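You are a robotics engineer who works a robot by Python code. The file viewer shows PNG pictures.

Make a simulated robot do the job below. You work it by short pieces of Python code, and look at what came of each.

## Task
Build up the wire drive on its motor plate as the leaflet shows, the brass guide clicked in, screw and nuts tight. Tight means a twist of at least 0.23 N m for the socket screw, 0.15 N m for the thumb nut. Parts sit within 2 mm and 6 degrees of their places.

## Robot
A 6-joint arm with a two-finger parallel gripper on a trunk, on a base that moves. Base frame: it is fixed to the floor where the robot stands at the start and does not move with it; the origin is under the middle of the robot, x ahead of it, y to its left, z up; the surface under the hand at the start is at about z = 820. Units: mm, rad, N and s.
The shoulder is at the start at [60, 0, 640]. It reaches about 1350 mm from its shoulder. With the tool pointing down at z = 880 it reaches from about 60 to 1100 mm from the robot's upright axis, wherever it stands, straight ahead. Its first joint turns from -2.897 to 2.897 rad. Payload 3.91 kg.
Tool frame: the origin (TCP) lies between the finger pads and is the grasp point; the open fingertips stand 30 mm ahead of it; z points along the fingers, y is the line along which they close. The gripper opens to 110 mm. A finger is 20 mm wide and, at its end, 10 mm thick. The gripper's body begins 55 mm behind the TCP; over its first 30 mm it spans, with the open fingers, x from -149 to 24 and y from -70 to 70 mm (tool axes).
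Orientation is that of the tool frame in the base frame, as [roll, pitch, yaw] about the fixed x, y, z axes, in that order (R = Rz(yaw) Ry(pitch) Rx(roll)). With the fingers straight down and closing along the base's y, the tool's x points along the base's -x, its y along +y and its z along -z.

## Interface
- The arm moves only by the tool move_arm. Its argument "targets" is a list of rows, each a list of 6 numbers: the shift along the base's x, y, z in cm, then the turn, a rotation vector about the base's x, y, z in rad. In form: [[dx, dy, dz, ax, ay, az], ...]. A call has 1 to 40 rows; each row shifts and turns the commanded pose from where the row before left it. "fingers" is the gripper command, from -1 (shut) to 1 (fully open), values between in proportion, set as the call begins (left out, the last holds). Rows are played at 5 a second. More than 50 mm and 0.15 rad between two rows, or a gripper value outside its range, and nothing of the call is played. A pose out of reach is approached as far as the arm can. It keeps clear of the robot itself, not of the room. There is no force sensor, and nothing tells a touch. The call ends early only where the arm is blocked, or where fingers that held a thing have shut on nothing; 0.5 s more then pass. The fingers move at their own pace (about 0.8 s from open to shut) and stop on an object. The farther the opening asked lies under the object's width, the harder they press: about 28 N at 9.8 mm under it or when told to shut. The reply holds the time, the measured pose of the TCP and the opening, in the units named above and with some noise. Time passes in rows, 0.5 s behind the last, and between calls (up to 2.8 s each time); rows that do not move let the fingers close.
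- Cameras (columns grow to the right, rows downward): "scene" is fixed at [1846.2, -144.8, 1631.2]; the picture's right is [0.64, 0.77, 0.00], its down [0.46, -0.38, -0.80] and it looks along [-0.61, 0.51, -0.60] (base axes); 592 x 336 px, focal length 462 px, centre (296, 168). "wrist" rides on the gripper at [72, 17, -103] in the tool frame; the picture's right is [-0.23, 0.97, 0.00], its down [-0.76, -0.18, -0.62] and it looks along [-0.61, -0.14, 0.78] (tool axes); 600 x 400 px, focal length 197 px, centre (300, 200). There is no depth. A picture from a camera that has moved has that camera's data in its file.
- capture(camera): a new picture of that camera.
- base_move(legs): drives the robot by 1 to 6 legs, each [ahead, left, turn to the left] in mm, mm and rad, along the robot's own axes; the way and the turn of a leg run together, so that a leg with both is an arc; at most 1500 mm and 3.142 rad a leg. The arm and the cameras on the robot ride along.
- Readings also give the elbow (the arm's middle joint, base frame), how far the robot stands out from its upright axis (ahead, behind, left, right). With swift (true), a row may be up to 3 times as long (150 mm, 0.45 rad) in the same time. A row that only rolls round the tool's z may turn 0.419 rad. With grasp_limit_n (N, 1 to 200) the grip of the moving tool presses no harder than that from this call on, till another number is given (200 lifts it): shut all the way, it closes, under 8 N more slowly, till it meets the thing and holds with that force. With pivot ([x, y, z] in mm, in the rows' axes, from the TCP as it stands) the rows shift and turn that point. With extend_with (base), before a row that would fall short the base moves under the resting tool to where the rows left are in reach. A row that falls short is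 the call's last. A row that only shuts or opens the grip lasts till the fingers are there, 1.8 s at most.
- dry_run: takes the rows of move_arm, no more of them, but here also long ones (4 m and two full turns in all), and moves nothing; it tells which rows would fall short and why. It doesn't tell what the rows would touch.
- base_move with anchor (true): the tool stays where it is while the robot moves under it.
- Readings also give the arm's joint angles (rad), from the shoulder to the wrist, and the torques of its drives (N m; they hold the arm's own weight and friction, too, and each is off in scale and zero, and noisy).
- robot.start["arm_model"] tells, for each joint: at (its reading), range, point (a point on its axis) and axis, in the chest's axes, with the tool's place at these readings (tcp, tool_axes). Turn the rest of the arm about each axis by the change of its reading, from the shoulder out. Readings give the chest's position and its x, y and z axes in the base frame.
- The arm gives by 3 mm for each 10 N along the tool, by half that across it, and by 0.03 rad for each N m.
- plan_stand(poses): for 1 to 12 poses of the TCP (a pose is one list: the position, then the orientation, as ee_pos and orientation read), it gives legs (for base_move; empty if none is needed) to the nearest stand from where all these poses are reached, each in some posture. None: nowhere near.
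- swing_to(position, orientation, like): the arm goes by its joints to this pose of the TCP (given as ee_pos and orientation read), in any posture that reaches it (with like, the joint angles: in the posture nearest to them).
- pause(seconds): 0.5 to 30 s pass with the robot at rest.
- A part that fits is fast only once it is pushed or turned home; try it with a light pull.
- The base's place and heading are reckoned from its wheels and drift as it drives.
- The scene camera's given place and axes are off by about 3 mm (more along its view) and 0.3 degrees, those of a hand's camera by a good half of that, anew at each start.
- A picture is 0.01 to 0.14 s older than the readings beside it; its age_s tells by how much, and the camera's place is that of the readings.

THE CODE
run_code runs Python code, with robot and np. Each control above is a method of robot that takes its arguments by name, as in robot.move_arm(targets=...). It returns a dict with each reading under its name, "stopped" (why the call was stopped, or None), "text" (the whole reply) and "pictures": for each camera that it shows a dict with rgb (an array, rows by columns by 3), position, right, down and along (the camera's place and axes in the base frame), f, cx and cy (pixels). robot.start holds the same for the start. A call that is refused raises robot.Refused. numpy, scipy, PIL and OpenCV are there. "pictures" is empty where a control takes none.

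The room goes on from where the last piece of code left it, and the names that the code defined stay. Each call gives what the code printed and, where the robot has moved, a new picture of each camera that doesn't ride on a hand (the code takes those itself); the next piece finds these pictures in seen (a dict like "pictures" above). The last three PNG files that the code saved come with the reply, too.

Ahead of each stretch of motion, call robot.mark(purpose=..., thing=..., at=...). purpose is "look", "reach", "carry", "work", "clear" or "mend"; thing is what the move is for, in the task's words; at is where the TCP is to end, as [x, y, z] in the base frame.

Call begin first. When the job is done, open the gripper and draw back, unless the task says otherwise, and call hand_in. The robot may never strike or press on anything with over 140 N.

Request:
begin()

```text
The code runs in /workdir/runs/start0.
clock: 0.0
ee_pos: [650.9, 250.6, 1106.6]
orientation: [3.141, 0.0, 3.141]
opening: 110.0
joint angles: [-0.401, 0.084, 0.0, 1.412, 0.0, 1.644, 0.401]
joint torques: [0.67, -31.6, 1.54, -19.82, 0.22, -0.27, -0.45]
elbow: [149.5, 39.3, 1227.6]
robot x, y, heading: [-0.9, 1.1, 0.001]
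stands out: [802.0, 305.0, 321.0, 305.0]
chest position: [63.2, 0.3, 640.4]
chest axes: [[1.0, 0.0, -0.0032], [0.0, 1.0, -0.001], [0.0032, 0.001, 1.0]]
at 0 s; pictures: scene
```

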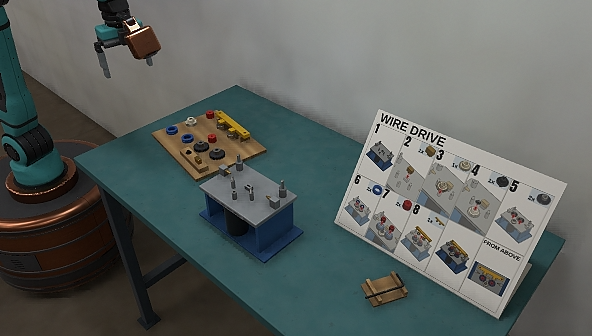

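```python
from PIL import Image
print(robot.start.keys())
print(robot.start['text'])
print(robot.start['arm_model'])
r=robot.capture(camera='scene'); s=r['pictures']['scene']
Image.fromarray(s['rgb']).resize((1776,1008),Image.LANCZOS).save('s.png')
r=robot.capture(camera='wrist'); w=r['pictures']['wrist']
Image.fromarray(w['rgb']).resize((1800,1200),Image.LANCZOS).save('w.png')
print({k:v for k,v in w.items() if k!='rgb'})
print({k:v for k,v in s.items() if k!='rgb'})
print([m for m in dir(robot) if not m.startswith('_')])
```

```text
dict_keys(['stopped', 'text', 'clock', 'ee_pos', 'orientation', 'opening', 'joint angles', 'joint torques', 'elbow', 'robot x, y, heading', 'stands out', 'chest position', 'chest axes', 'pictures', 'arm_model'])
clock: 0.0
ee_pos: [650.9, 250.6, 1106.6]
orientation: [3.141, 0.0, 3.141]
opening: 110.0
joint angles: [-0.401, 0.084, 0.0, 1.412, 0.0, 1.644, 0.401]
joint torques: [0.67, -31.6, 1.54, -19.82, 0.22, -0.27, -0.45]
elbow: [149.5, 39.3, 1227.6]
robot x, y, heading: [-0.9, 1.1, 0.001]
stands out: [802.0, 305.0, 321.0, 305.0]
chest position: [63.2, 0.3, 640.4]
chest axes: [[1.0, 0.0, -0.0032], [0.0, 1.0, -0.001], [0.0032, 0.001, 1.0]]
{'at': [-0.40212, 0.0829, 0.0, 1.4118, 0.00087, 1.64358, 0.40212], 'range': [[-2.86234, 2.86234], [-1.46608, 2.05949], [0.0, 0.0], [0.03491, 2.56563], [-2.86234, 2.86234], [-2.00713, 2.00713], [-3.00197, 3.00197]], 'point': [[-1.6, -0.5, -149.3], [-2.1, -0.6, 0.7], [10.9, 5.0, 178.0], [83.7, 36.1, 588.0], [240.9, 103.0, 647.9], [582.2, 248.1, 677.4], [582.6, 248.4, 607.4]], 'axis': [[0.0032, 0.001, -1.0], [-0.3914, 0.9202, -0.0004], [0.0, 0.0, 0.0], [-0.3914, 0.9202, -0.0004], [0.9173, 0.3902, 0.0793], [-0.3914, 0.9202, 0.0005], [0.0059, 0.0031, -1.0]], 'slides': [False, False, False, False, False, False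, False], 'tcp': [583.4, 248.8, 472.4], 'tool_axes': [[-1.0, 0.0, -0.0059], [-0.0001, 1.0, 0.0031], [0.0059, 0.0031, -1.0]]}
{'position': array([ 577. ,  267.3, 1210. ]), 'right': array([ 2.272e-01,  9.739e-01, -4.000e-04]), 'down': array([ 0.7623, -0.1776,  0.6223]), 'along': array([ 0.6059, -0.1417, -0.7828]), 'f': 196.7, 'cx': 300.0, 'cy': 200.0, 'age_s': 0.097}
{'position': array([1846.2, -144.8, 1631.2]), 'right': array([0.6389, 0.7693, 0.    ]), 'down': array([ 0.4626, -0.3842, -0.7989]), 'along': array([-0.6146,  0.5105, -0.6014]), 'f': 461.6, 'cx': 296.0, 'cy': 168.0, 'age_s': 0.099}
['Refused', 'start']
at 0 s; pictures: s.png, w.png
```

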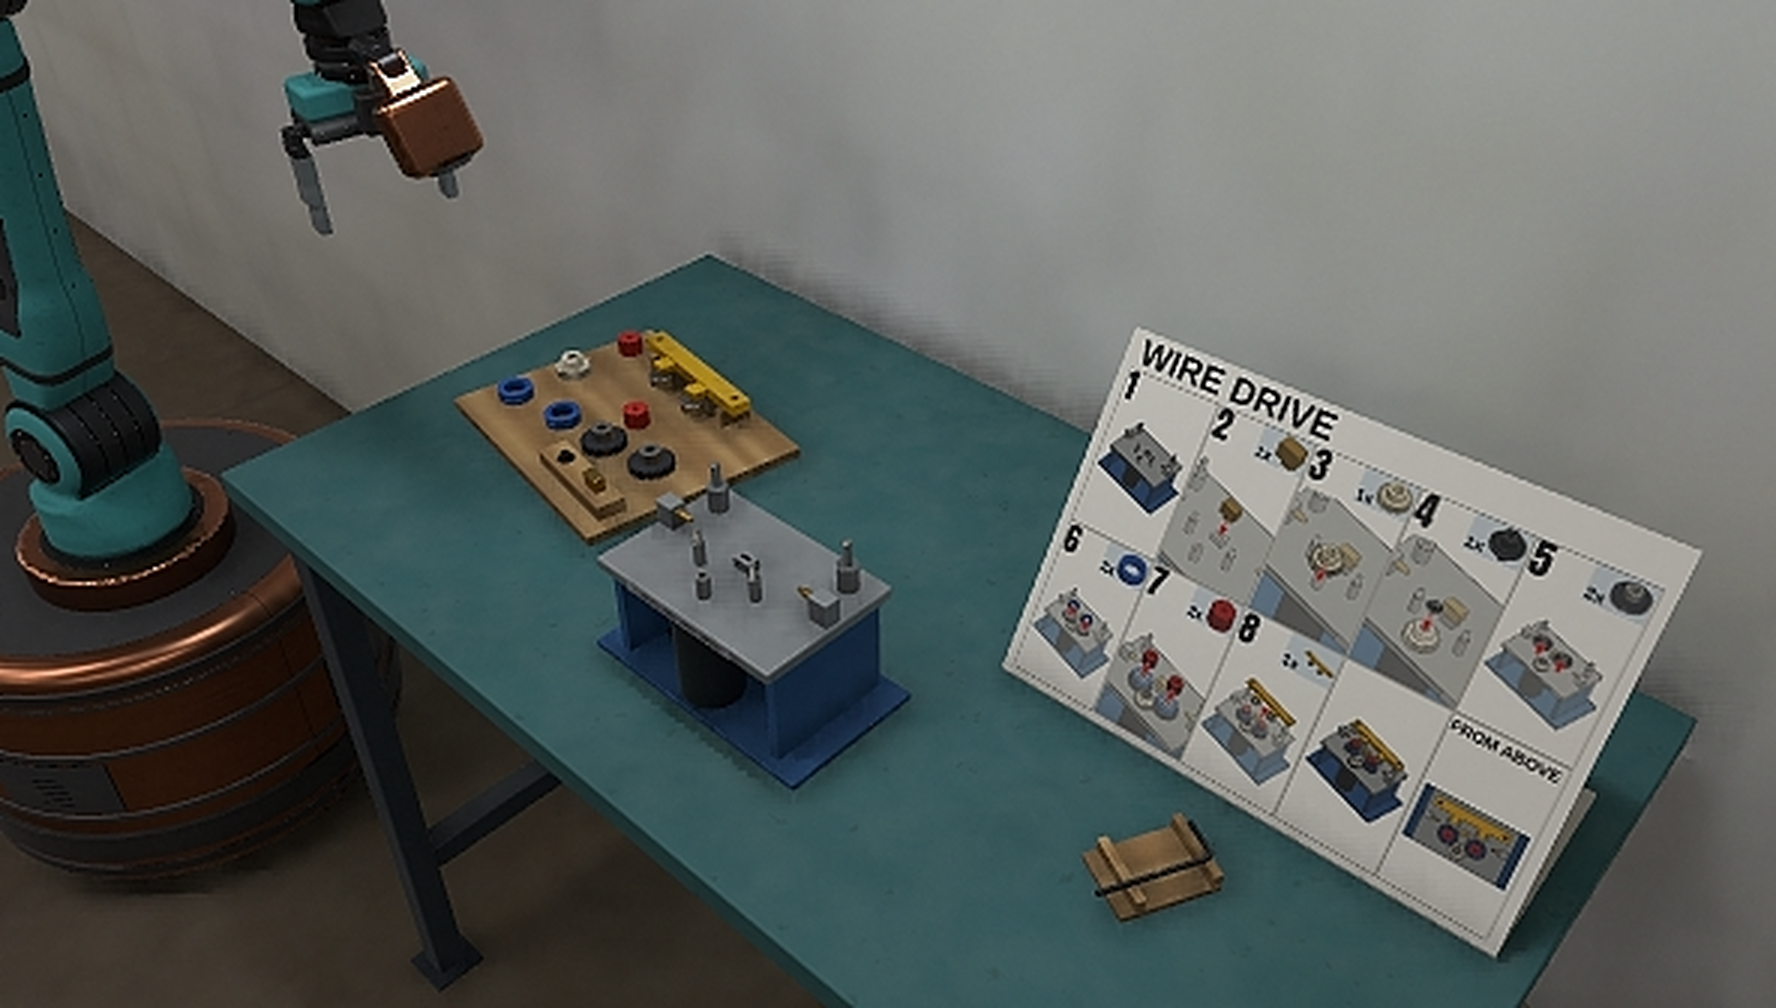

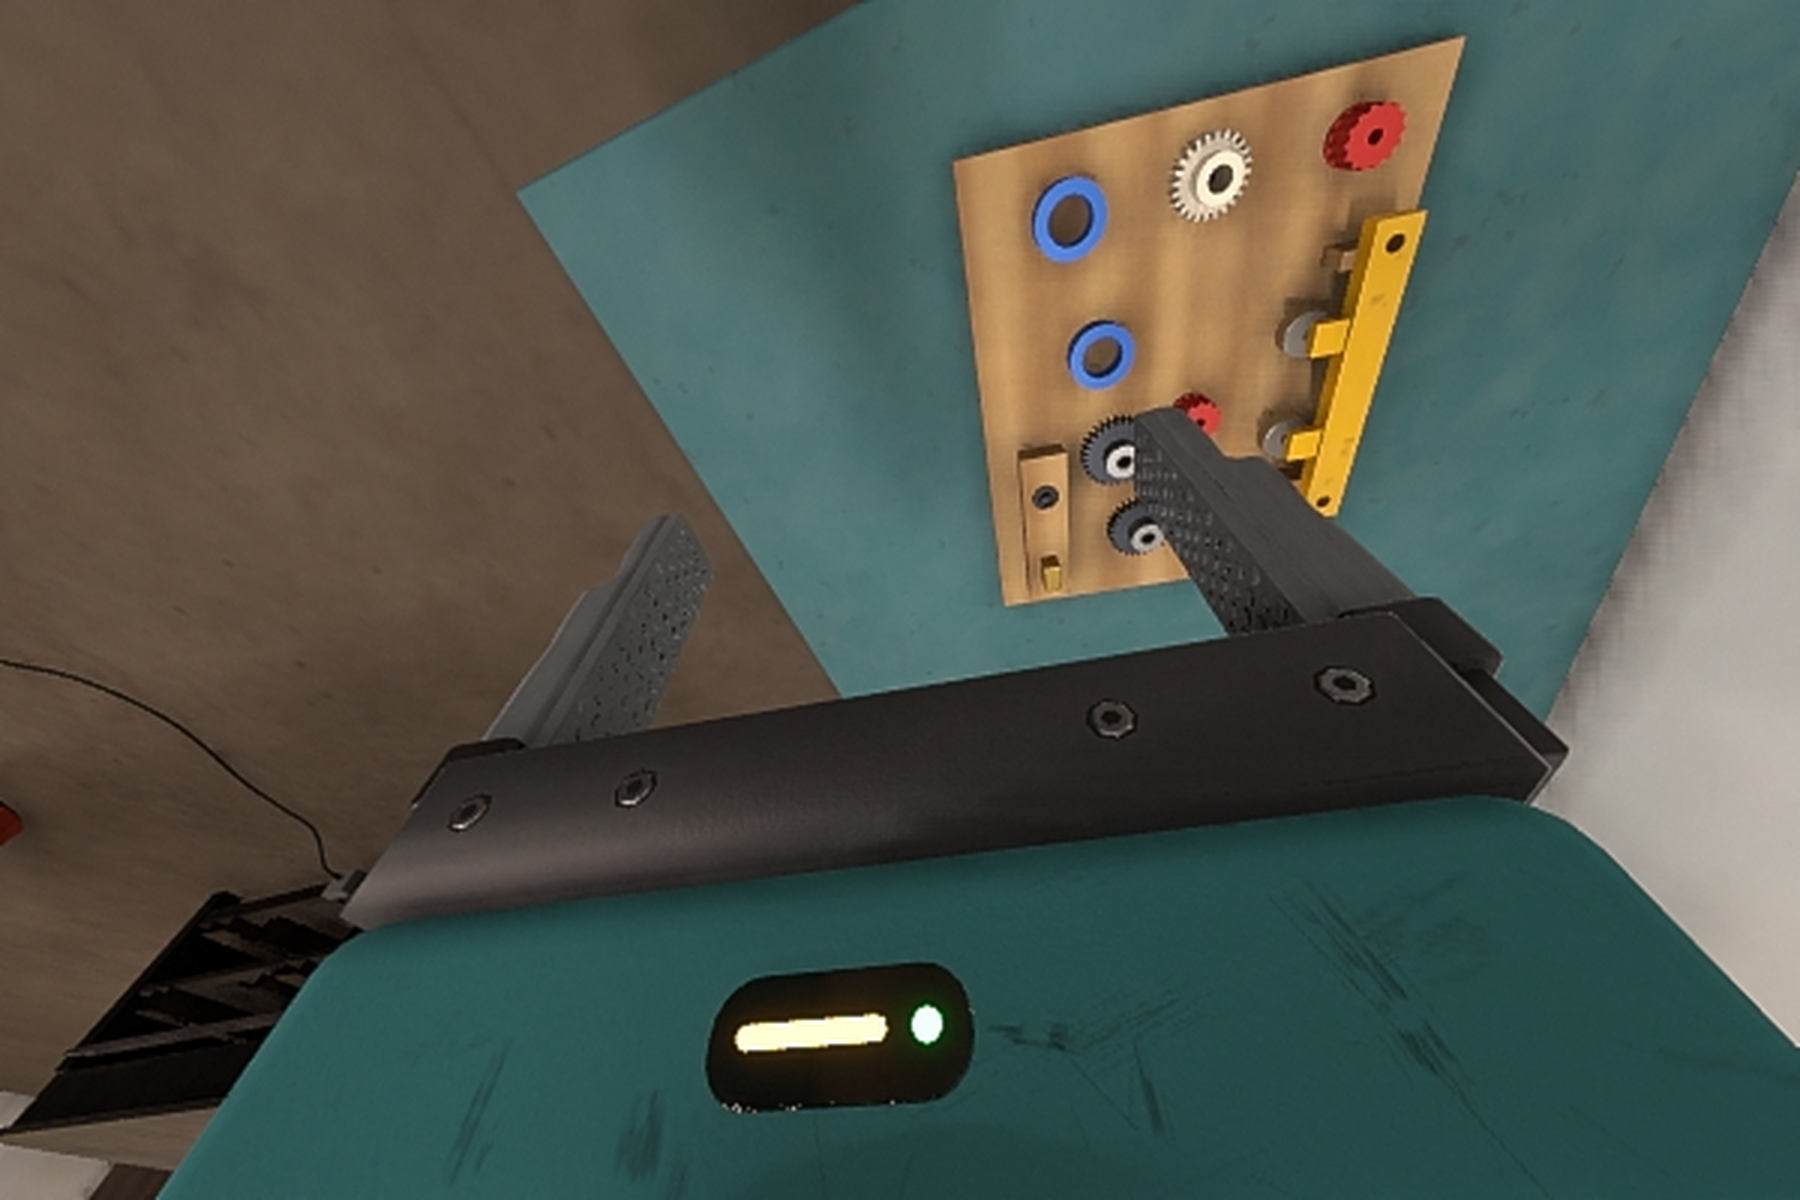

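```python
import cv2, time
def cap(cam,n=1):
    ps=[robot.capture(camera=cam)['pictures'][cam] for i in range(n)]
    p=dict(ps[0]); p['rgb']=np.mean([q['rgb'].astype(float) for q in ps],0)
    for k in ['position','right','down','along']: p[k]=np.mean([q[k] for q in ps],0)
    return p
def crop(p,box,sc,name,gam=1.0,grid=0):
    im=p['rgb'] if isinstance(p,dict) else p
    x0,y0,x1,y1=box
    c=im[y0:y1,x0:x1].astype(np.float32)
    c=255*(np.clip(c,0,255)/255)**gam
    c=cv2.resize(c,None,fx=sc,fy=sc,interpolation=cv2.INTER_CUBIC)
    c=np.ascontiguousarray(np.clip(c,0,255).astype(np.uint8))
    if grid:
        for x in range((x0+grid-1)//grid*grid,x1,grid):
            X=int((x-x0+.5)*sc); cv2.line(c,(X,0),(X,8),(255,255,0),1); cv2.putText(c,str(x),(X-12,22),0,.45,(255,255,0),1)
        for y in range((y0+grid-1)//grid*grid,y1,grid):
            Y=int((y-y0+.5)*sc); cv2.line(c,(0,Y),(8,Y),(255,255,0),1); cv2.putText(c,str(y),(10,Y+5),0,.45,(255,255,0),1)
    Image.fromarray(c).save(name)
t=time.time()
S0=cap('scene',12); W0=cap('wrist',8)
print(time.time()-t)
crop(S0,(330,105,570,322),7,'a.png')
crop(S0,(190,145,310,270),11,'b.png',0.8,10)
crop(S0,(145,100,275,190),12,'c.png',0.8,10)
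print(robot.capture(camera='scene')['text'])
```

```text
5.774798154830933
taken
at 0 s; pictures: a.png, b.png, c.png
```

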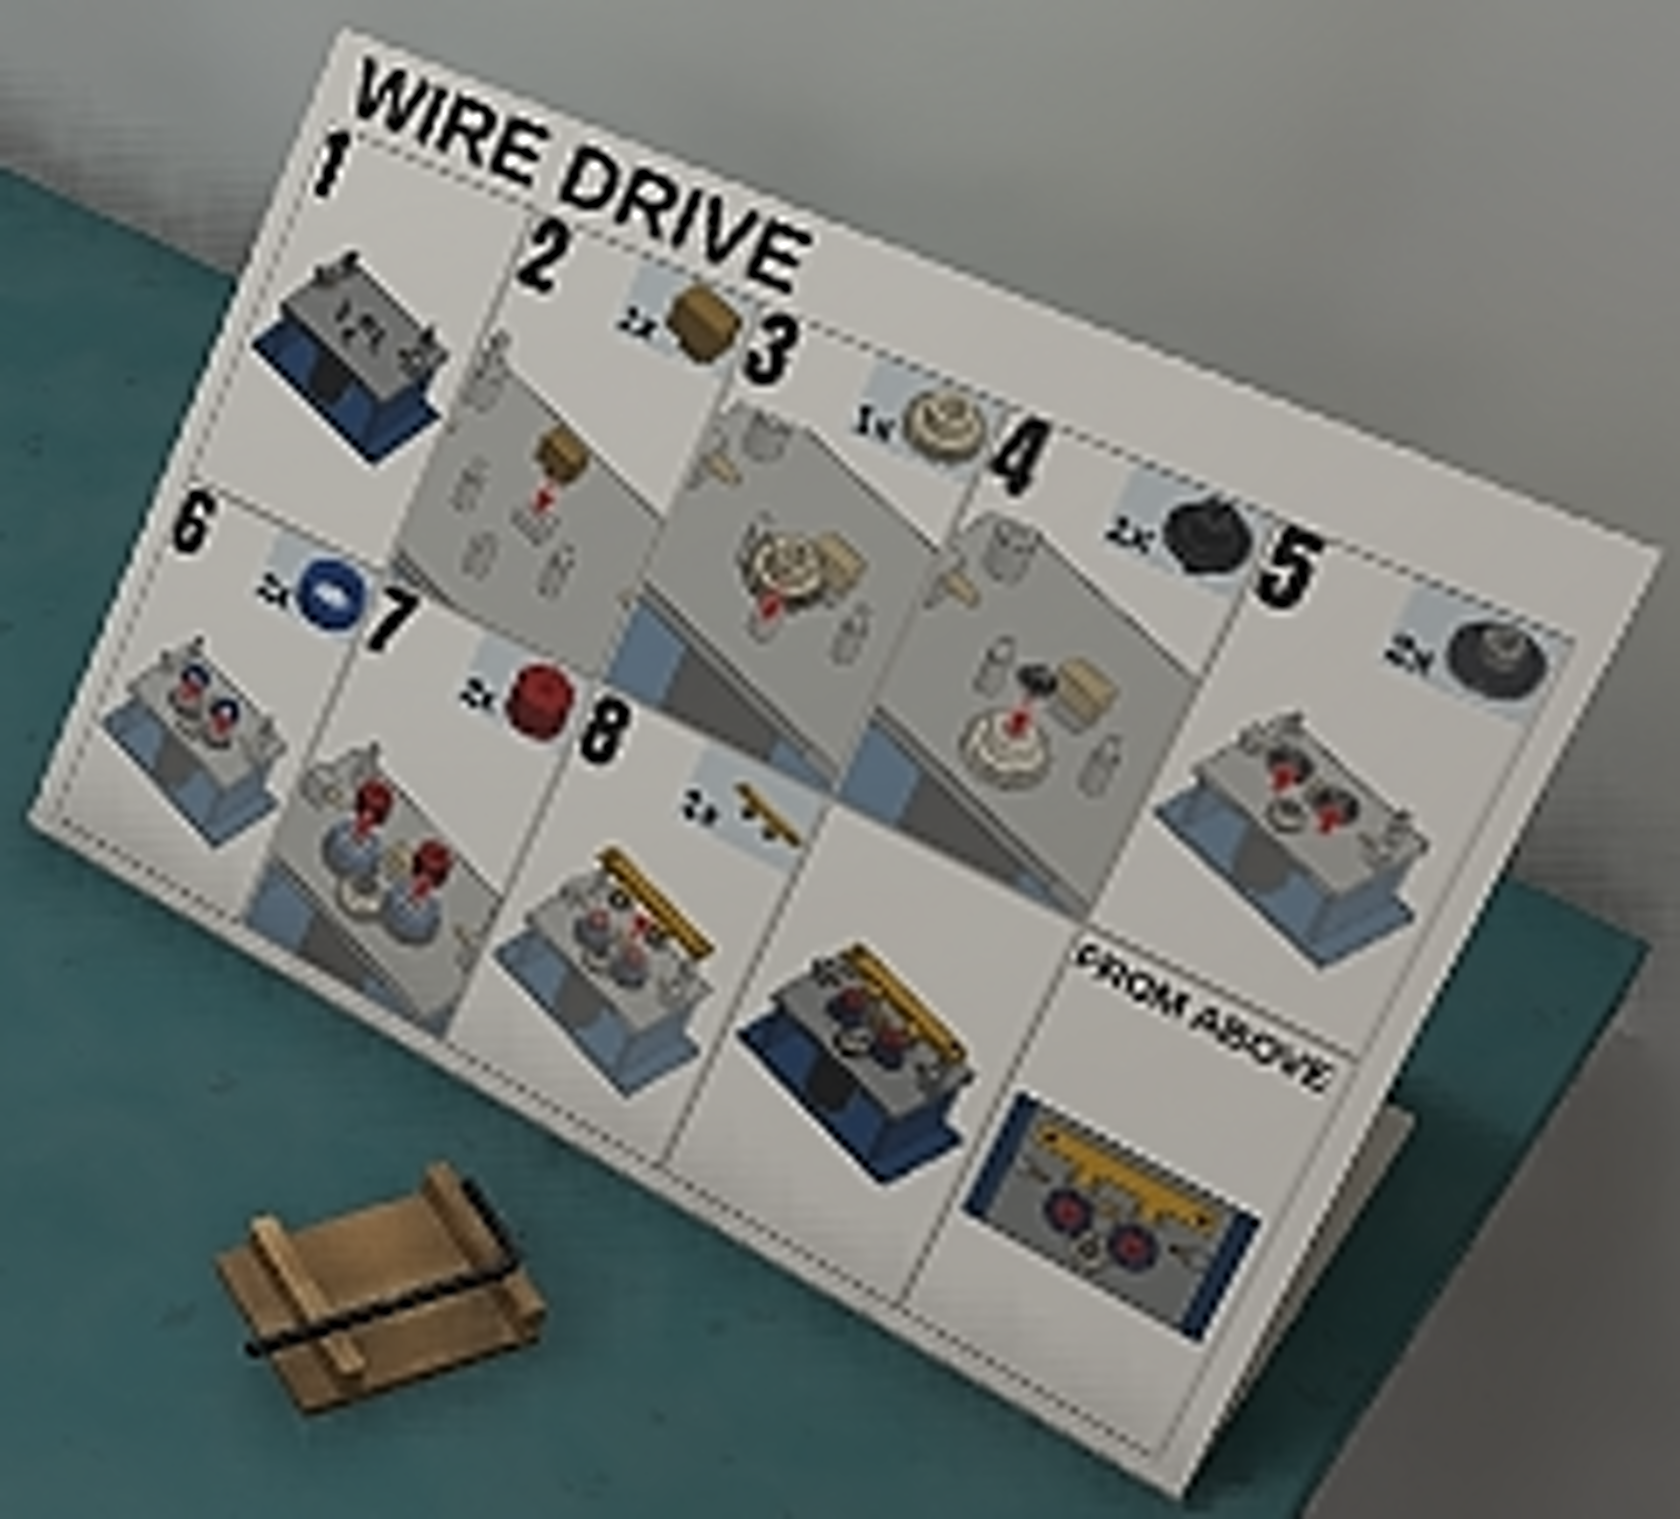

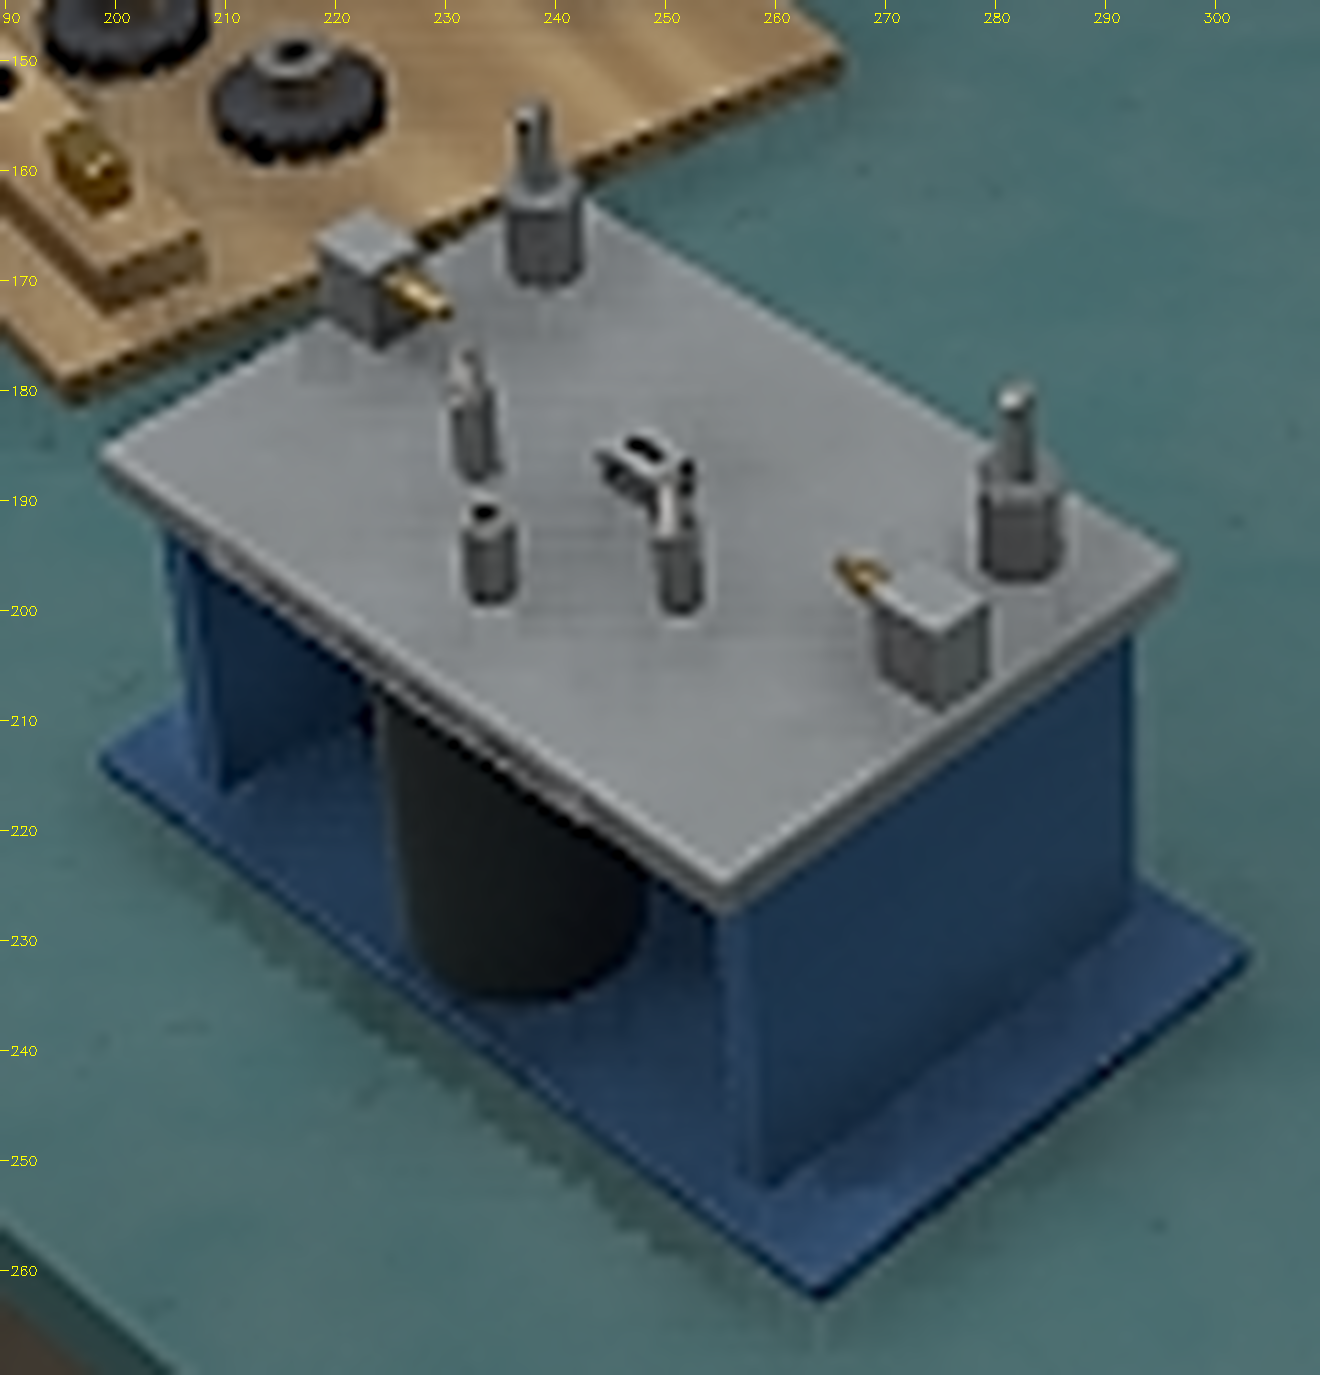

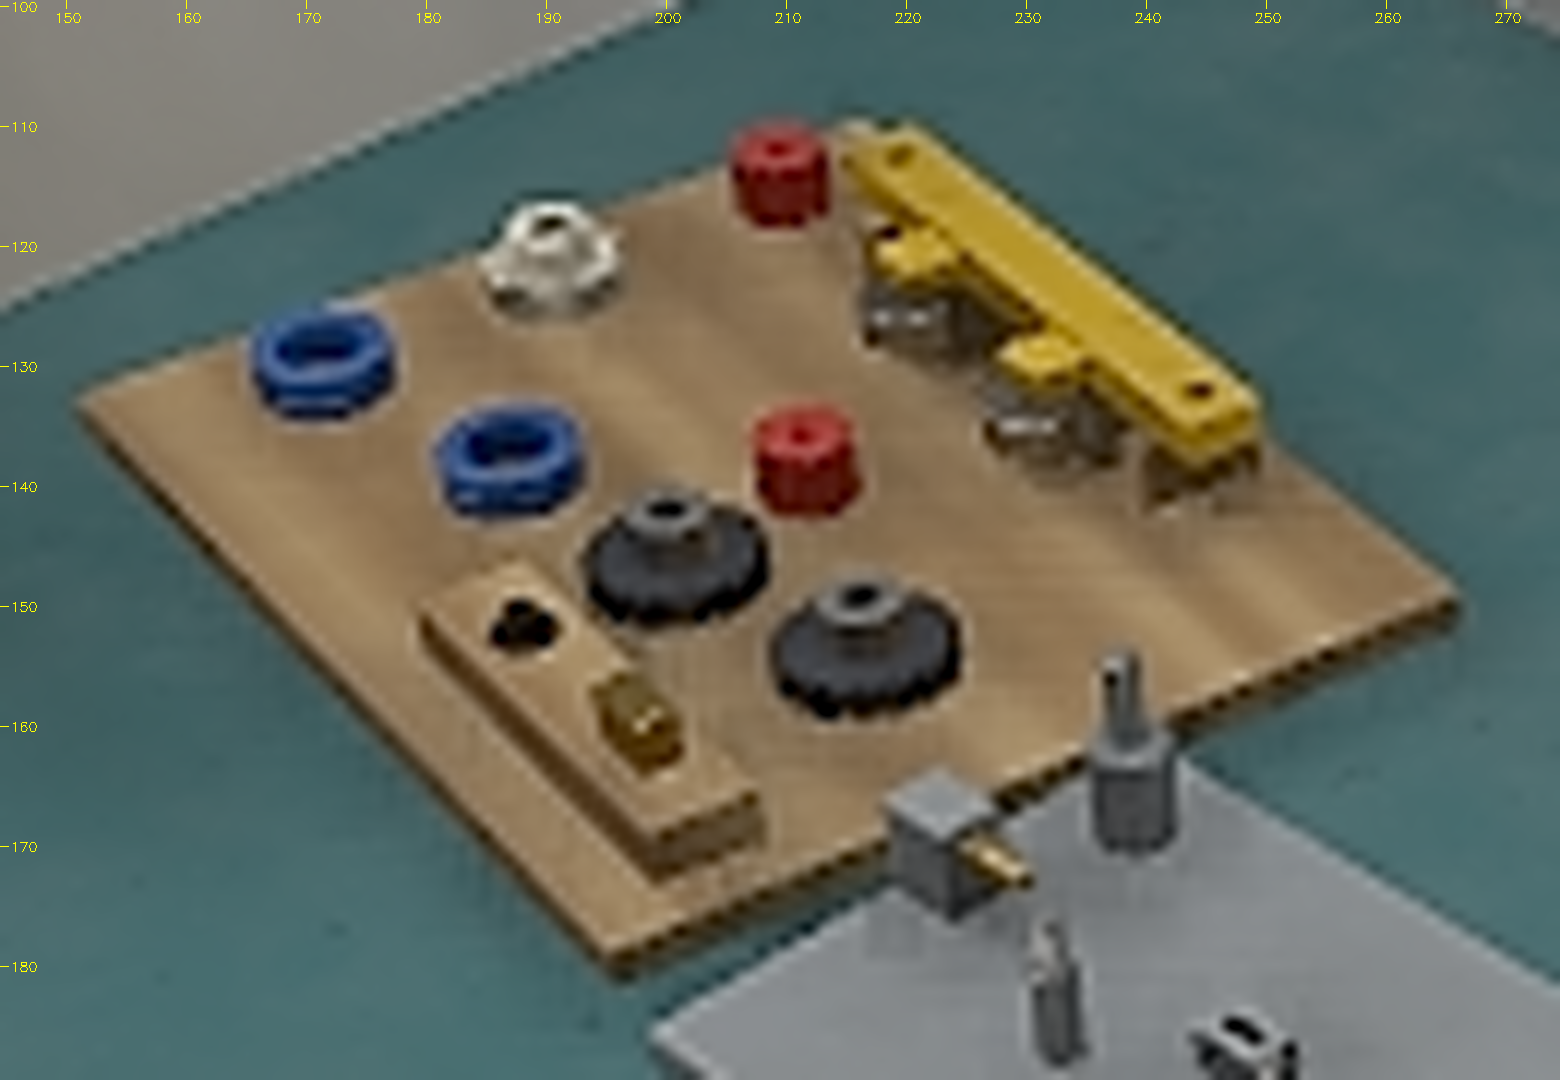

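```python
np.set_printoptions(precision=2,suppress=True,linewidth=160)
def ray(p,u,v):
    d=p['along']+p['right']*(u-p['cx'])/p['f']+p['down']*(v-p['cy'])/p['f']
    return np.array(p['position'],float),d/np.linalg.norm(d)
def onz(p,u,v,z):
    o,d=ray(p,u,v); return o+d*(z-o[2])/d[2]
def proj(p,X):
    d=np.asarray(X,float)-p['position']
    return np.stack([p['cx']+p['f']*(d@p['right'])/(d@p['along']),p['cy']+p['f']*(d@p['down'])/(d@p['along'])],-1)
def tri(obs):
    A=np.zeros((3,3));b=np.zeros(3)
    for p,u,v in obs:
        o,d=ray(p,u,v);M=np.eye(3)-np.outer(d,d);A+=M;b+=M@o
    X=np.linalg.solve(A,b)
    return X,[proj(p,X)-[u,v] for p,u,v in obs]
def c2(x,y): return 145+x/12,100+y/12
def b2(x,y): return 190+x/11,145+y/11
def a2(x,y): return 330+x/7,105+y/7
for n,a,b in [('tray corner',c2(76,402),(954/3,161/3)),('tray c2',c2(620,960),(1004/3,605/3)),('red1',c2(778,148),(1375/3,135/3)),('white',c2(548,222),(1221/3,178/3)),('blue1',c2(322,345),(1070/3,218/3)),('gear1',c2(665,508),(1124/3,461/3)),('gear2',c2(860,597),(1147/3,537/3)),('armh1',c2(900,153),(1395/3,243/3)),('armh2',c2(1200,390),(1323/3,501/3)),('screw',c2(522,610),(1045/3,496/3)),('table',(74,158.5),(517/3,191/3))]:
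    print(n,*tri([(S0,*a),(W0,*b)]))
print('base',[onz(S0,*b2(*q),822) for q in [(100,762),(820,1298),(1250,960)]])
for z in (900,910,920,930):
    P=[onz(S0,*b2(*q),z) for q in [(100,452),(725,880),(1180,555),(575,200)]]
    print(z,P,np.mean(P,0))
print('key',[onz(S0,*a2(*q),845) for q in [(250,1350),(520,1265),(468,1185)]])
print('rest',[onz(S0,*a2(*q),826) for q in [(215,1255),(308,1408),(545,1335)]])
print('table',[onz(S0,*q,820) for q in [(74,158.5),(237,85),(565,240),(283,335),(507,335)]])
print('leaflet',[onz(S0,*a2(*q),820) for q in [(28,822),(1180,1497)]])
crop(W0,(310,5,495,210),7,'a.png',1,10)
```

```text
tray corner [595.41 292.69 833.69] [array([-0.42,  0.13]), array([0.92, 0.08])]
tray c2 [895.32 283.25 831.72] [array([-0.71,  0.36]), array([0.9 , 0.12])]
red1 [630.21 489.54 852.42] [array([-0.45,  0.48]), array([ 1.93, -0.18])]
white [630.51 417.74 856.55] [array([-0.49,  0.38]), array([ 1.55, -0.05])]
blue1 [632.09 347.26 846.68] [array([-0.61,  0.31]), array([1.44, 0.05])]
gear1 [772.4  371.44 856.73] [array([-0.41,  0.3 ]), array([0.85, 0.09])]
gear2 [836.32 388.22 855.79] [array([-0.53,  0.42]), array([1.02, 0.16])]
armh1 [676.76 501.65 866.95] [array([-0.46,  0.54]), array([ 1.94, -0.07])]
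armh2 [826.45 497.12 866.08] [array([-0.46,  0.55]), array([1.34, 0.19])]
screw [787.47 321.16 855.53] [array([-0.81,  0.44]), array([1.37, 0.16])]
table [555.09  59.99 821.11] [array([-0.38, -0.09]), array([0.8 , 0.16])]
base [array([1012.21,  223.86,  822.  ]), array([1251.38,  255.68,  822.  ]), array([1233.46,  388.58,  822.  ])]
900 [array([1001.87,  241.12,  900.  ]), array([1205.96,  269.07,  900.  ]), array([1186.66,  407.07,  900.  ]), array([990.81, 379.15, 900.  ])] [1096.32  324.1   900.  ]
910 [array([1013.42,  235.84,  910.  ]), array([1214.72,  263.41,  910.  ]), array([1195.68,  399.53,  910.  ]), array([1002.5 ,  371.99,  910.  ])] [1106.58  317.69  910.  ]
920 [array([1024.96,  230.56,  920.  ]), array([1223.47,  257.75,  920.  ]), array([1204.7 ,  391.98,  920.  ]), array([1014.2 ,  364.82,  920.  ])] [1116.83  311.28  920.  ]
930 [array([1036.51,  225.28,  930.  ]), array([1232.23,  252.09,  930.  ]), array([1213.72,  384.43,  930.  ]), array([1025.9 ,  357.66,  930.  ])] [1127.09  304.87  930.  ]
key [array([1476.99,  348.73,  845.  ]), array([1507.6 ,  434.25,  845.  ]), array([1477.31,  445.96,  845.  ])]
rest [array([1436.41,  378.42,  826.  ]), array([1493.46,  358.65,  826.  ]), array([1521.37,  433.44,  826.  ])]
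table [array([554.58,  61.03, 820.  ]), array([464.92, 708.05, 820.  ]), array([1656.12,  859.56,  820.  ]), array([1422.36,  173.91,  820.  ]), array([1704.82,  514.01,  820.  ])]
leaflet [array([1254.41,  471.56,  820.  ]), array([1674.05,  534.77,  820.  ])]
at 0 s; pictures: a.png
```

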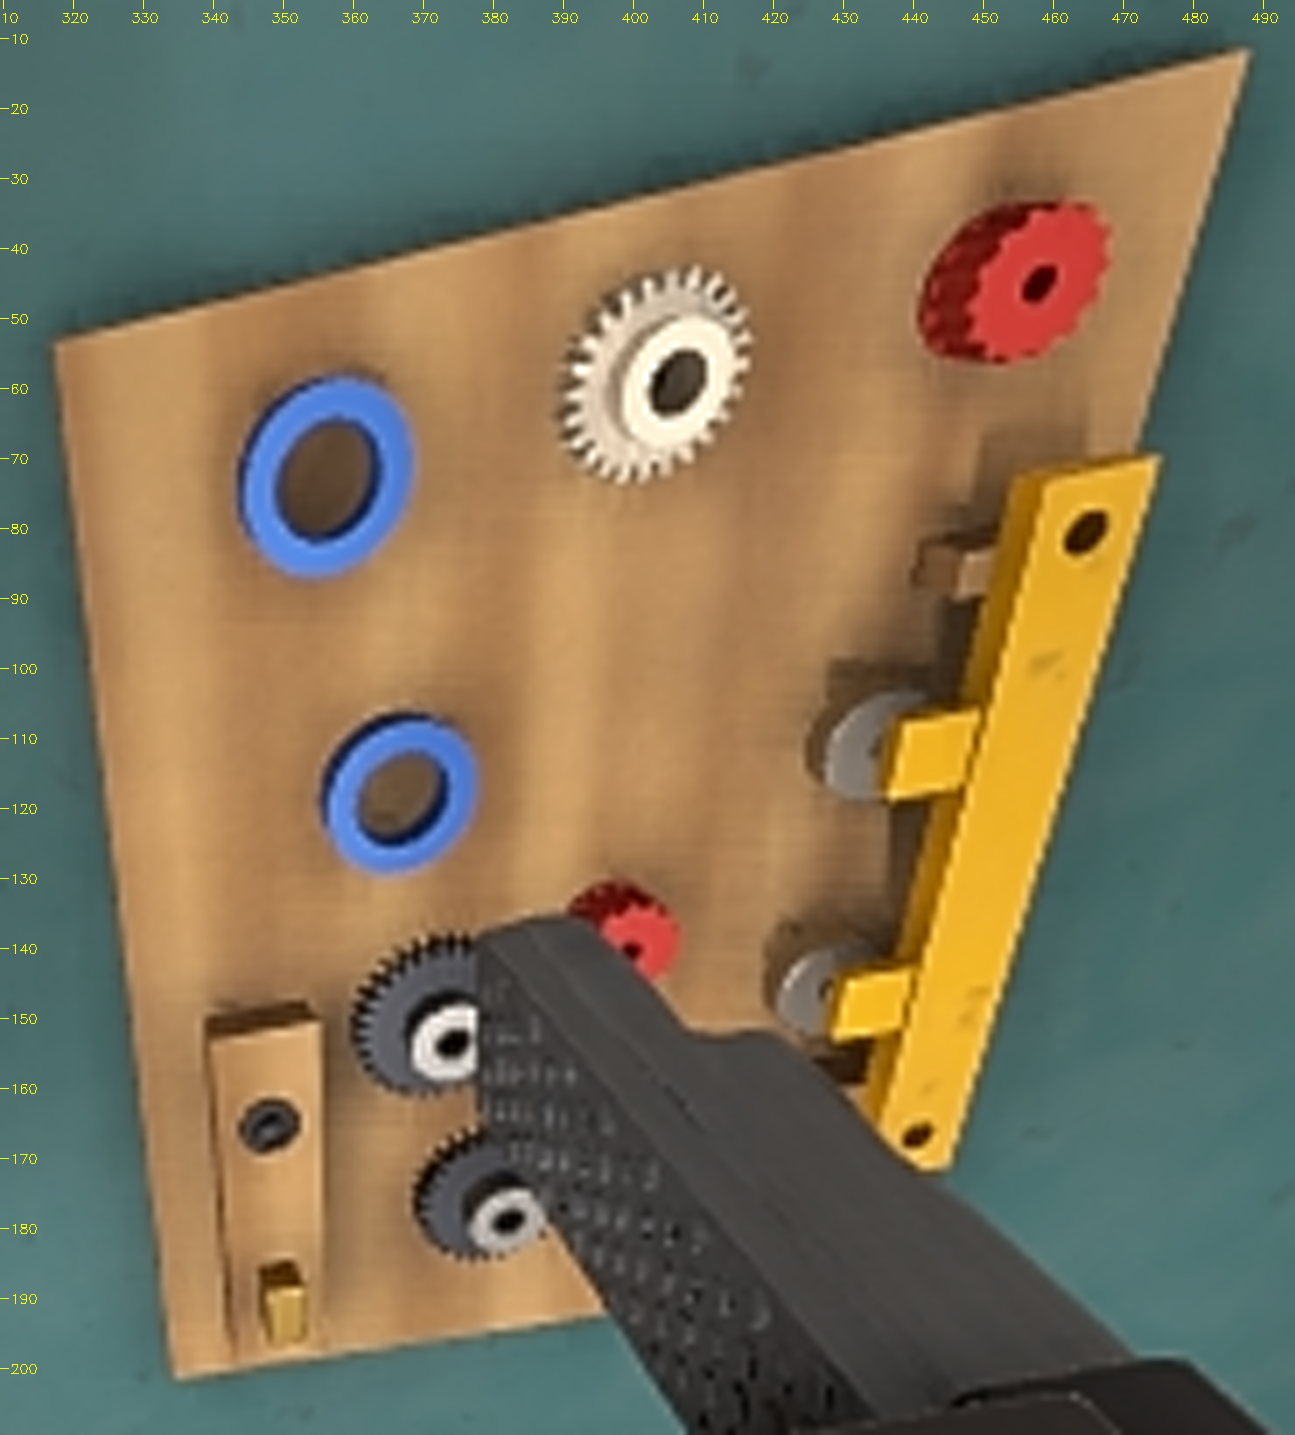

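```python
print('leg foot',[onz(S0,u/3,v/3,0) for u,v in [(411,965),(441,990),(484,955)]])
print('floor things',[onz(W0,u/3,v/3,0) for u,v in [(0,660),(180,730),(320,830),(335,880),(220,895),(0,1130),(20,825)]])
print('leaflet top guess',[onz(S0,*a2(*q),z) for z in (1080,1100) for q in [(343,28),(1662,550)]])
r=robot.capture(camera='wrist'); print({k:v for k,v in r.items() if k!='pictures'})
r=robot.dry_run(targets=[[0,0,0,0,0,0]]); print({k:v for k,v in r.items() if k!='pictures'})
print(robot.plan_stand(poses=[[630,490,870,3.141,0,3.141],[1110,300,960,3.141,0,3.141],[1495,400,870,3.141,0,-1.9]]))
```

```text
leg foot [array([566.09,  76.39,   0.  ]), array([628.08,  90.77,   0.  ]), array([614.95, 159.9 ,  -0.  ])]
floor things [array([ 1144.02, -2501.58,     0.  ]), array([ 1508.33, -2300.24,     0.  ]), array([ 2100.45, -2350.92,     0.  ]), array([ 2440.1 , -2610.16,     0.  ]), array([ 2439.01, -3206.15,     0.  ]), array([ 5693.21, -9414.95,     0.  ]), array([ 1815.46, -3422.63,     0.  ])]
leaflet top guess [array([1229.25,  625.7 , 1080.  ]), array([1650.31,  688.47, 1080.  ]), array([1251.63,  597.74, 1100.  ]), array([1657.42,  658.24, 1100.  ])]
{'stopped': None, 'text': 'taken', 'taken': ''}
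{'stopped': None, 'text': 'every row is in reach', 'every row is in reach': ''}
{'stopped': None, 'text': 'legs: [[900.0, -75.0, 0.0]]', 'legs': [[900.0, -75.0, 0.0]], 'pictures': {}}
at 0 s; pictures: scene
```

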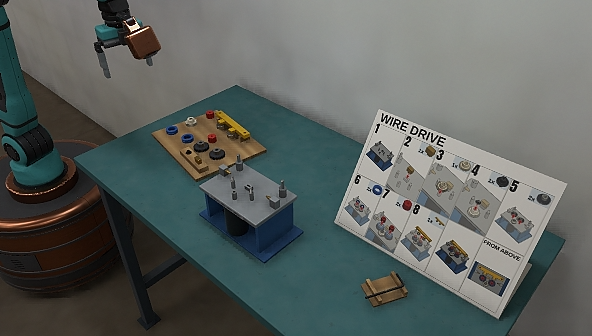

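```python
robot.mark(purpose='reach',thing='brass guide',at=[749,331,1107])
r=robot.base_move(legs=[[535,-1036,1.5708]])
print(r['text'])
W1=cap('wrist',6)
print({k:v for k,v in W1.items() if k!='rgb'})
crop(W1,(0,0,600,400),3,'w.png')
for i in range(4):
    p=robot.capture(camera='wrist')['pictures']['wrist']; print(p['position'].tolist(),p['right'].tolist(),p['along'].tolist())
```

```text
clock: 5.8
ee_pos: [789.4, 323.9, 1106.9]
orientation: [-3.141, 0.0, -1.585]
opening: 110.0
joint angles: [-0.403, 0.082, 0.0, 1.412, 0.0, 1.646, 0.403]
joint torques: [1.53, -30.33, 1.79, -21.74, 0.25, -0.33, -0.47]
elbow: [993.3, -182.9, 1225.1]
robot x, y, heading: [1030.1, -328.6, 1.554]
stands out: [801.0, 305.0, 320.0, 305.0]
chest position: [1030.4, -267.9, 638.7]
chest axes: [[0.0141, 0.9999, -0.0034], [-0.9999, 0.0141, -0.0004], [-0.0003, 0.0034, 1.0]]
cut short: leg 1
{'position': array([ 770.3,  251.6, 1211. ]), 'right': array([-0.97,  0.24,  0.  ]), 'down': array([0.19, 0.76, 0.62]), 'along': array([ 0.15,  0.6 , -0.78]), 'f': 196.7, 'cx': 300.0, 'cy': 200.0, 'age_s': 0.115}
[770.3, 251.6, 1211.0] [-0.9708, 0.2401, 0.0008] [0.1487, 0.6037, -0.7832]
[770.3, 251.6, 1211.0] [-0.9708, 0.2401, 0.0008] [0.1487, 0.6037, -0.7832]
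[770.3, 251.6, 1211.0] [-0.9708, 0.2401, 0.0008] [0.1487, 0.6037, -0.7832]
[770.3, 251.6, 1211.0] [-0.9708, 0.2401, 0.0008] [0.1487, 0.6037, -0.7832]
at 6 s; pictures: scene, w.png
```

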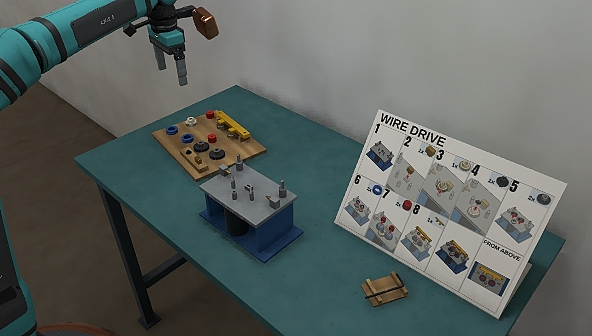

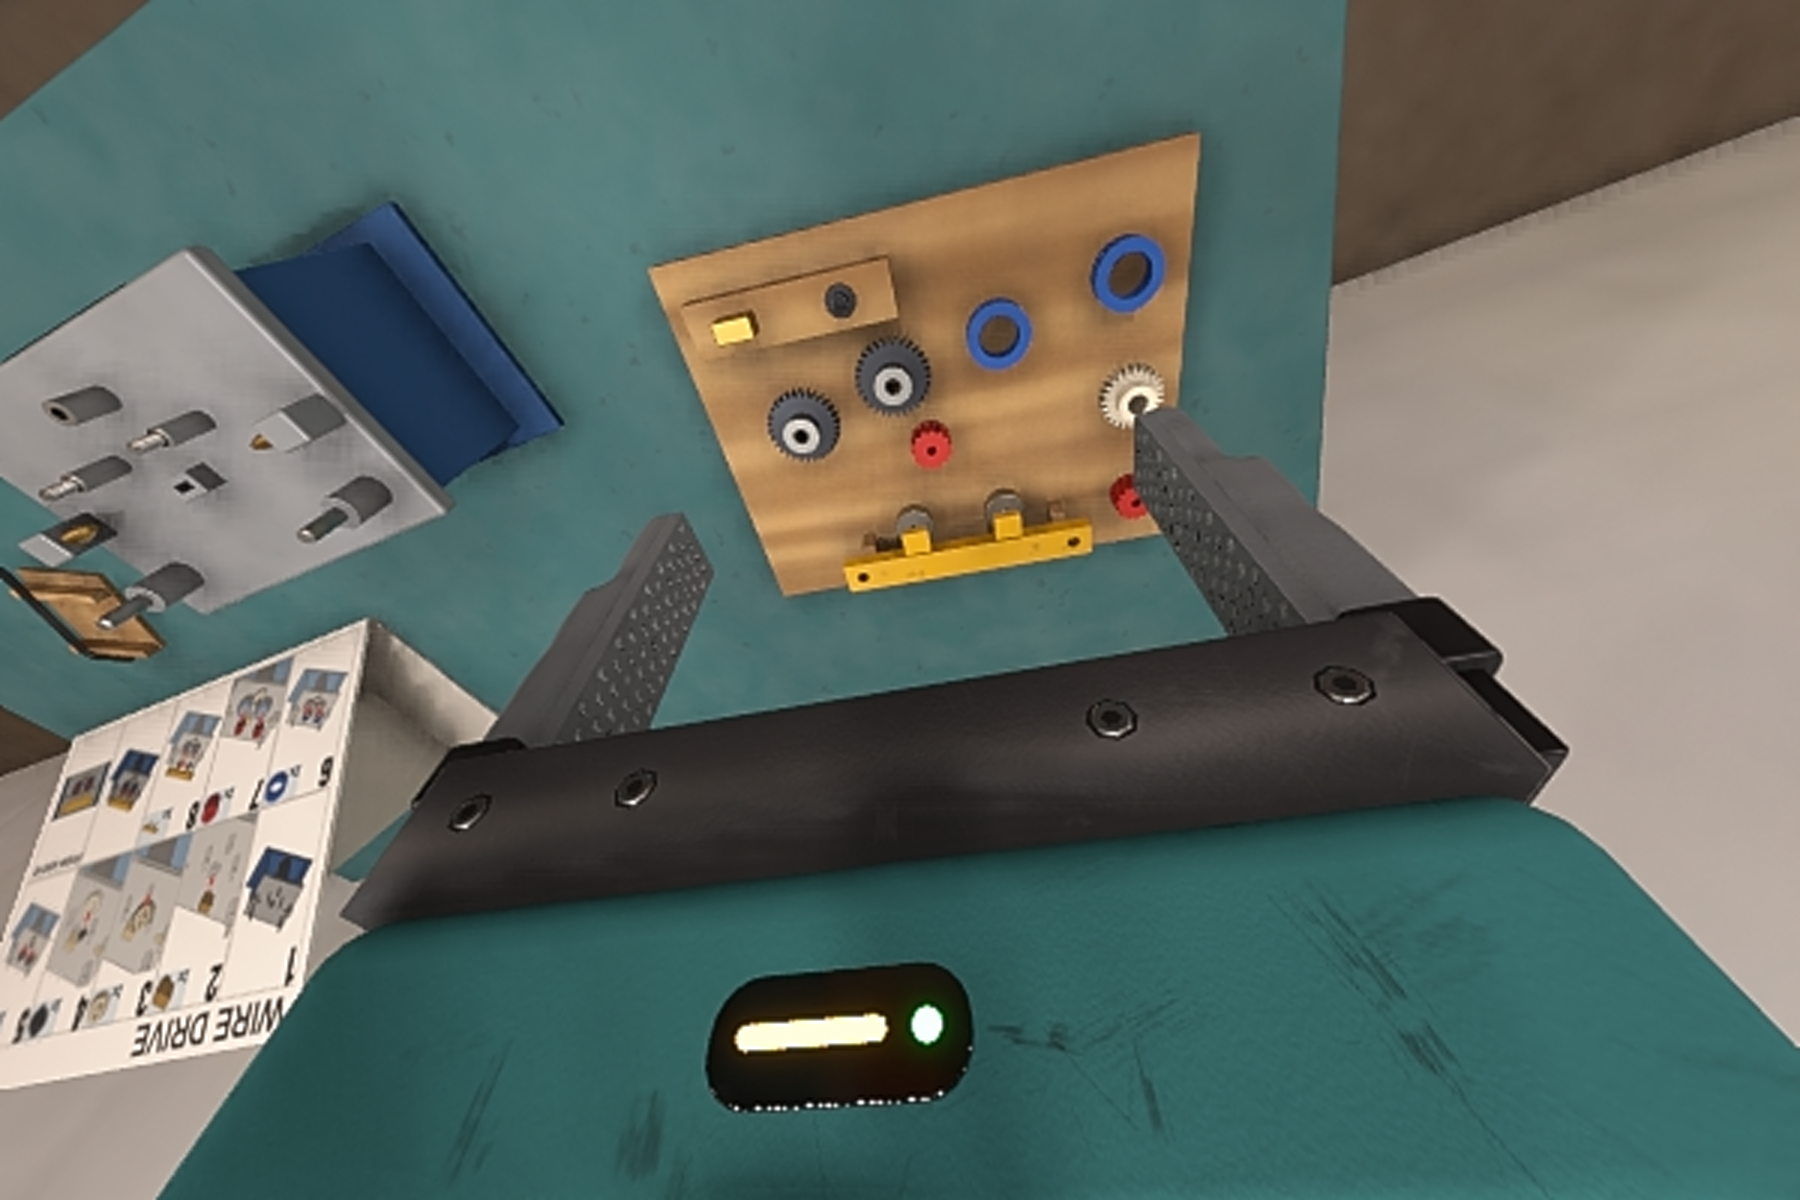

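```python
from scipy.spatial.transform import Rotation as Rot
from scipy import ndimage as ndi, optimize as opt
R1=r
def samp(p,uv,order=3):
    uv=np.asarray(uv,np.float32); sh=uv.shape[:-1]
    m=uv.reshape(-1,sh[-1],2)-0.5
    return cv2.remap(p['rgb'].astype(np.float32),m[...,0].copy(),m[...,1].copy(),cv2.INTER_CUBIC if order==3 else cv2.INTER_LINEAR).reshape(*sh,3)
def ticks(c,x0,x1,y0,y1,step,flipy):
    H,W=c.shape[:2]
    for x in np.arange(np.ceil(x0/step)*step,x1,step):
        X=int((x-x0)/(x1-x0)*W); cv2.line(c,(X,0),(X,8),(255,255,0),1); cv2.putText(c,'%g'%x,(X-14,22),0,.42,(255,255,0),1)
        for y in np.arange(np.ceil(y0/step)*step,y1,step):
            Y=(y-y0)/(y1-y0); Y=int((1-Y if flipy else Y)*H); cv2.circle(c,(X,Y),1,(255,0,255),-1)
    for y in np.arange(np.ceil(y0/step)*step,y1,step):
        Y=(y-y0)/(y1-y0); Y=int((1-Y if flipy else Y)*H); cv2.line(c,(0,Y),(8,Y),(255,255,0),1); cv2.putText(c,'%g'%y,(10,Y+5),0,.42,(255,255,0),1)
def u8(c,gam=1): return np.ascontiguousarray(np.clip(255*(np.clip(c,0,255)/255)**gam,0,255).astype(np.uint8))
def ortho(p,x0,x1,y0,y1,z,sc=4,step=20,gam=1):
    xs=x0+(np.arange(int((x1-x0)*sc))+.5)/sc; ys=y1-(np.arange(int((y1-y0)*sc))+.5)/sc
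    X,Y=np.meshgrid(xs,ys); P=np.stack([X,Y,np.full_like(X,z)],-1)
    c=u8(samp(p,proj(p,P)),gam)
    if step: ticks(c,x0,x1,y0,y1,step,True)
    return c
def zoom(p,box,sc,gam=1,step=10,curves=(),pts=()):
    x0,y0,x1,y1=box
    X,Y=np.meshgrid(x0+(np.arange(int((x1-x0)*sc))+.5)/sc,y0+(np.arange(int((y1-y0)*sc))+.5)/sc)
    c=u8(samp(p,np.stack([X,Y],-1)),gam)
    if step: ticks(c,x0,x1,y0,y1,step,False)
    for C in curves:
        q=(proj(p,C)-[x0,y0])*sc-.5
        cv2.polylines(c,[np.round(q*16).astype(np.int32)],False,(0,255,0),1,cv2.LINE_AA,4)
    for q in pts:
        q=(np.array(q)-[x0,y0])*sc; cv2.circle(c,(int(q[0]),int(q[1])),2,(255,0,0),-1)
    return c
def save(name,*ims):
    H=max(i.shape[0] for i in ims)
    Image.fromarray(np.hstack([np.pad(i,((0,H-i.shape[0]),(0,4),(0,0))) for i in ims])).save(name)
save('a.png',ortho(W0,580,920,270,540,832,2.5),ortho(W1,580,920,270,540,832,2.5))
save('b.png',zoom(W1,(220,75,330,165),12))
save('c.png',zoom(W1,(0,75,160,225),8))
```

```text
at 6 s; pictures: a.png, b.png, c.png
```

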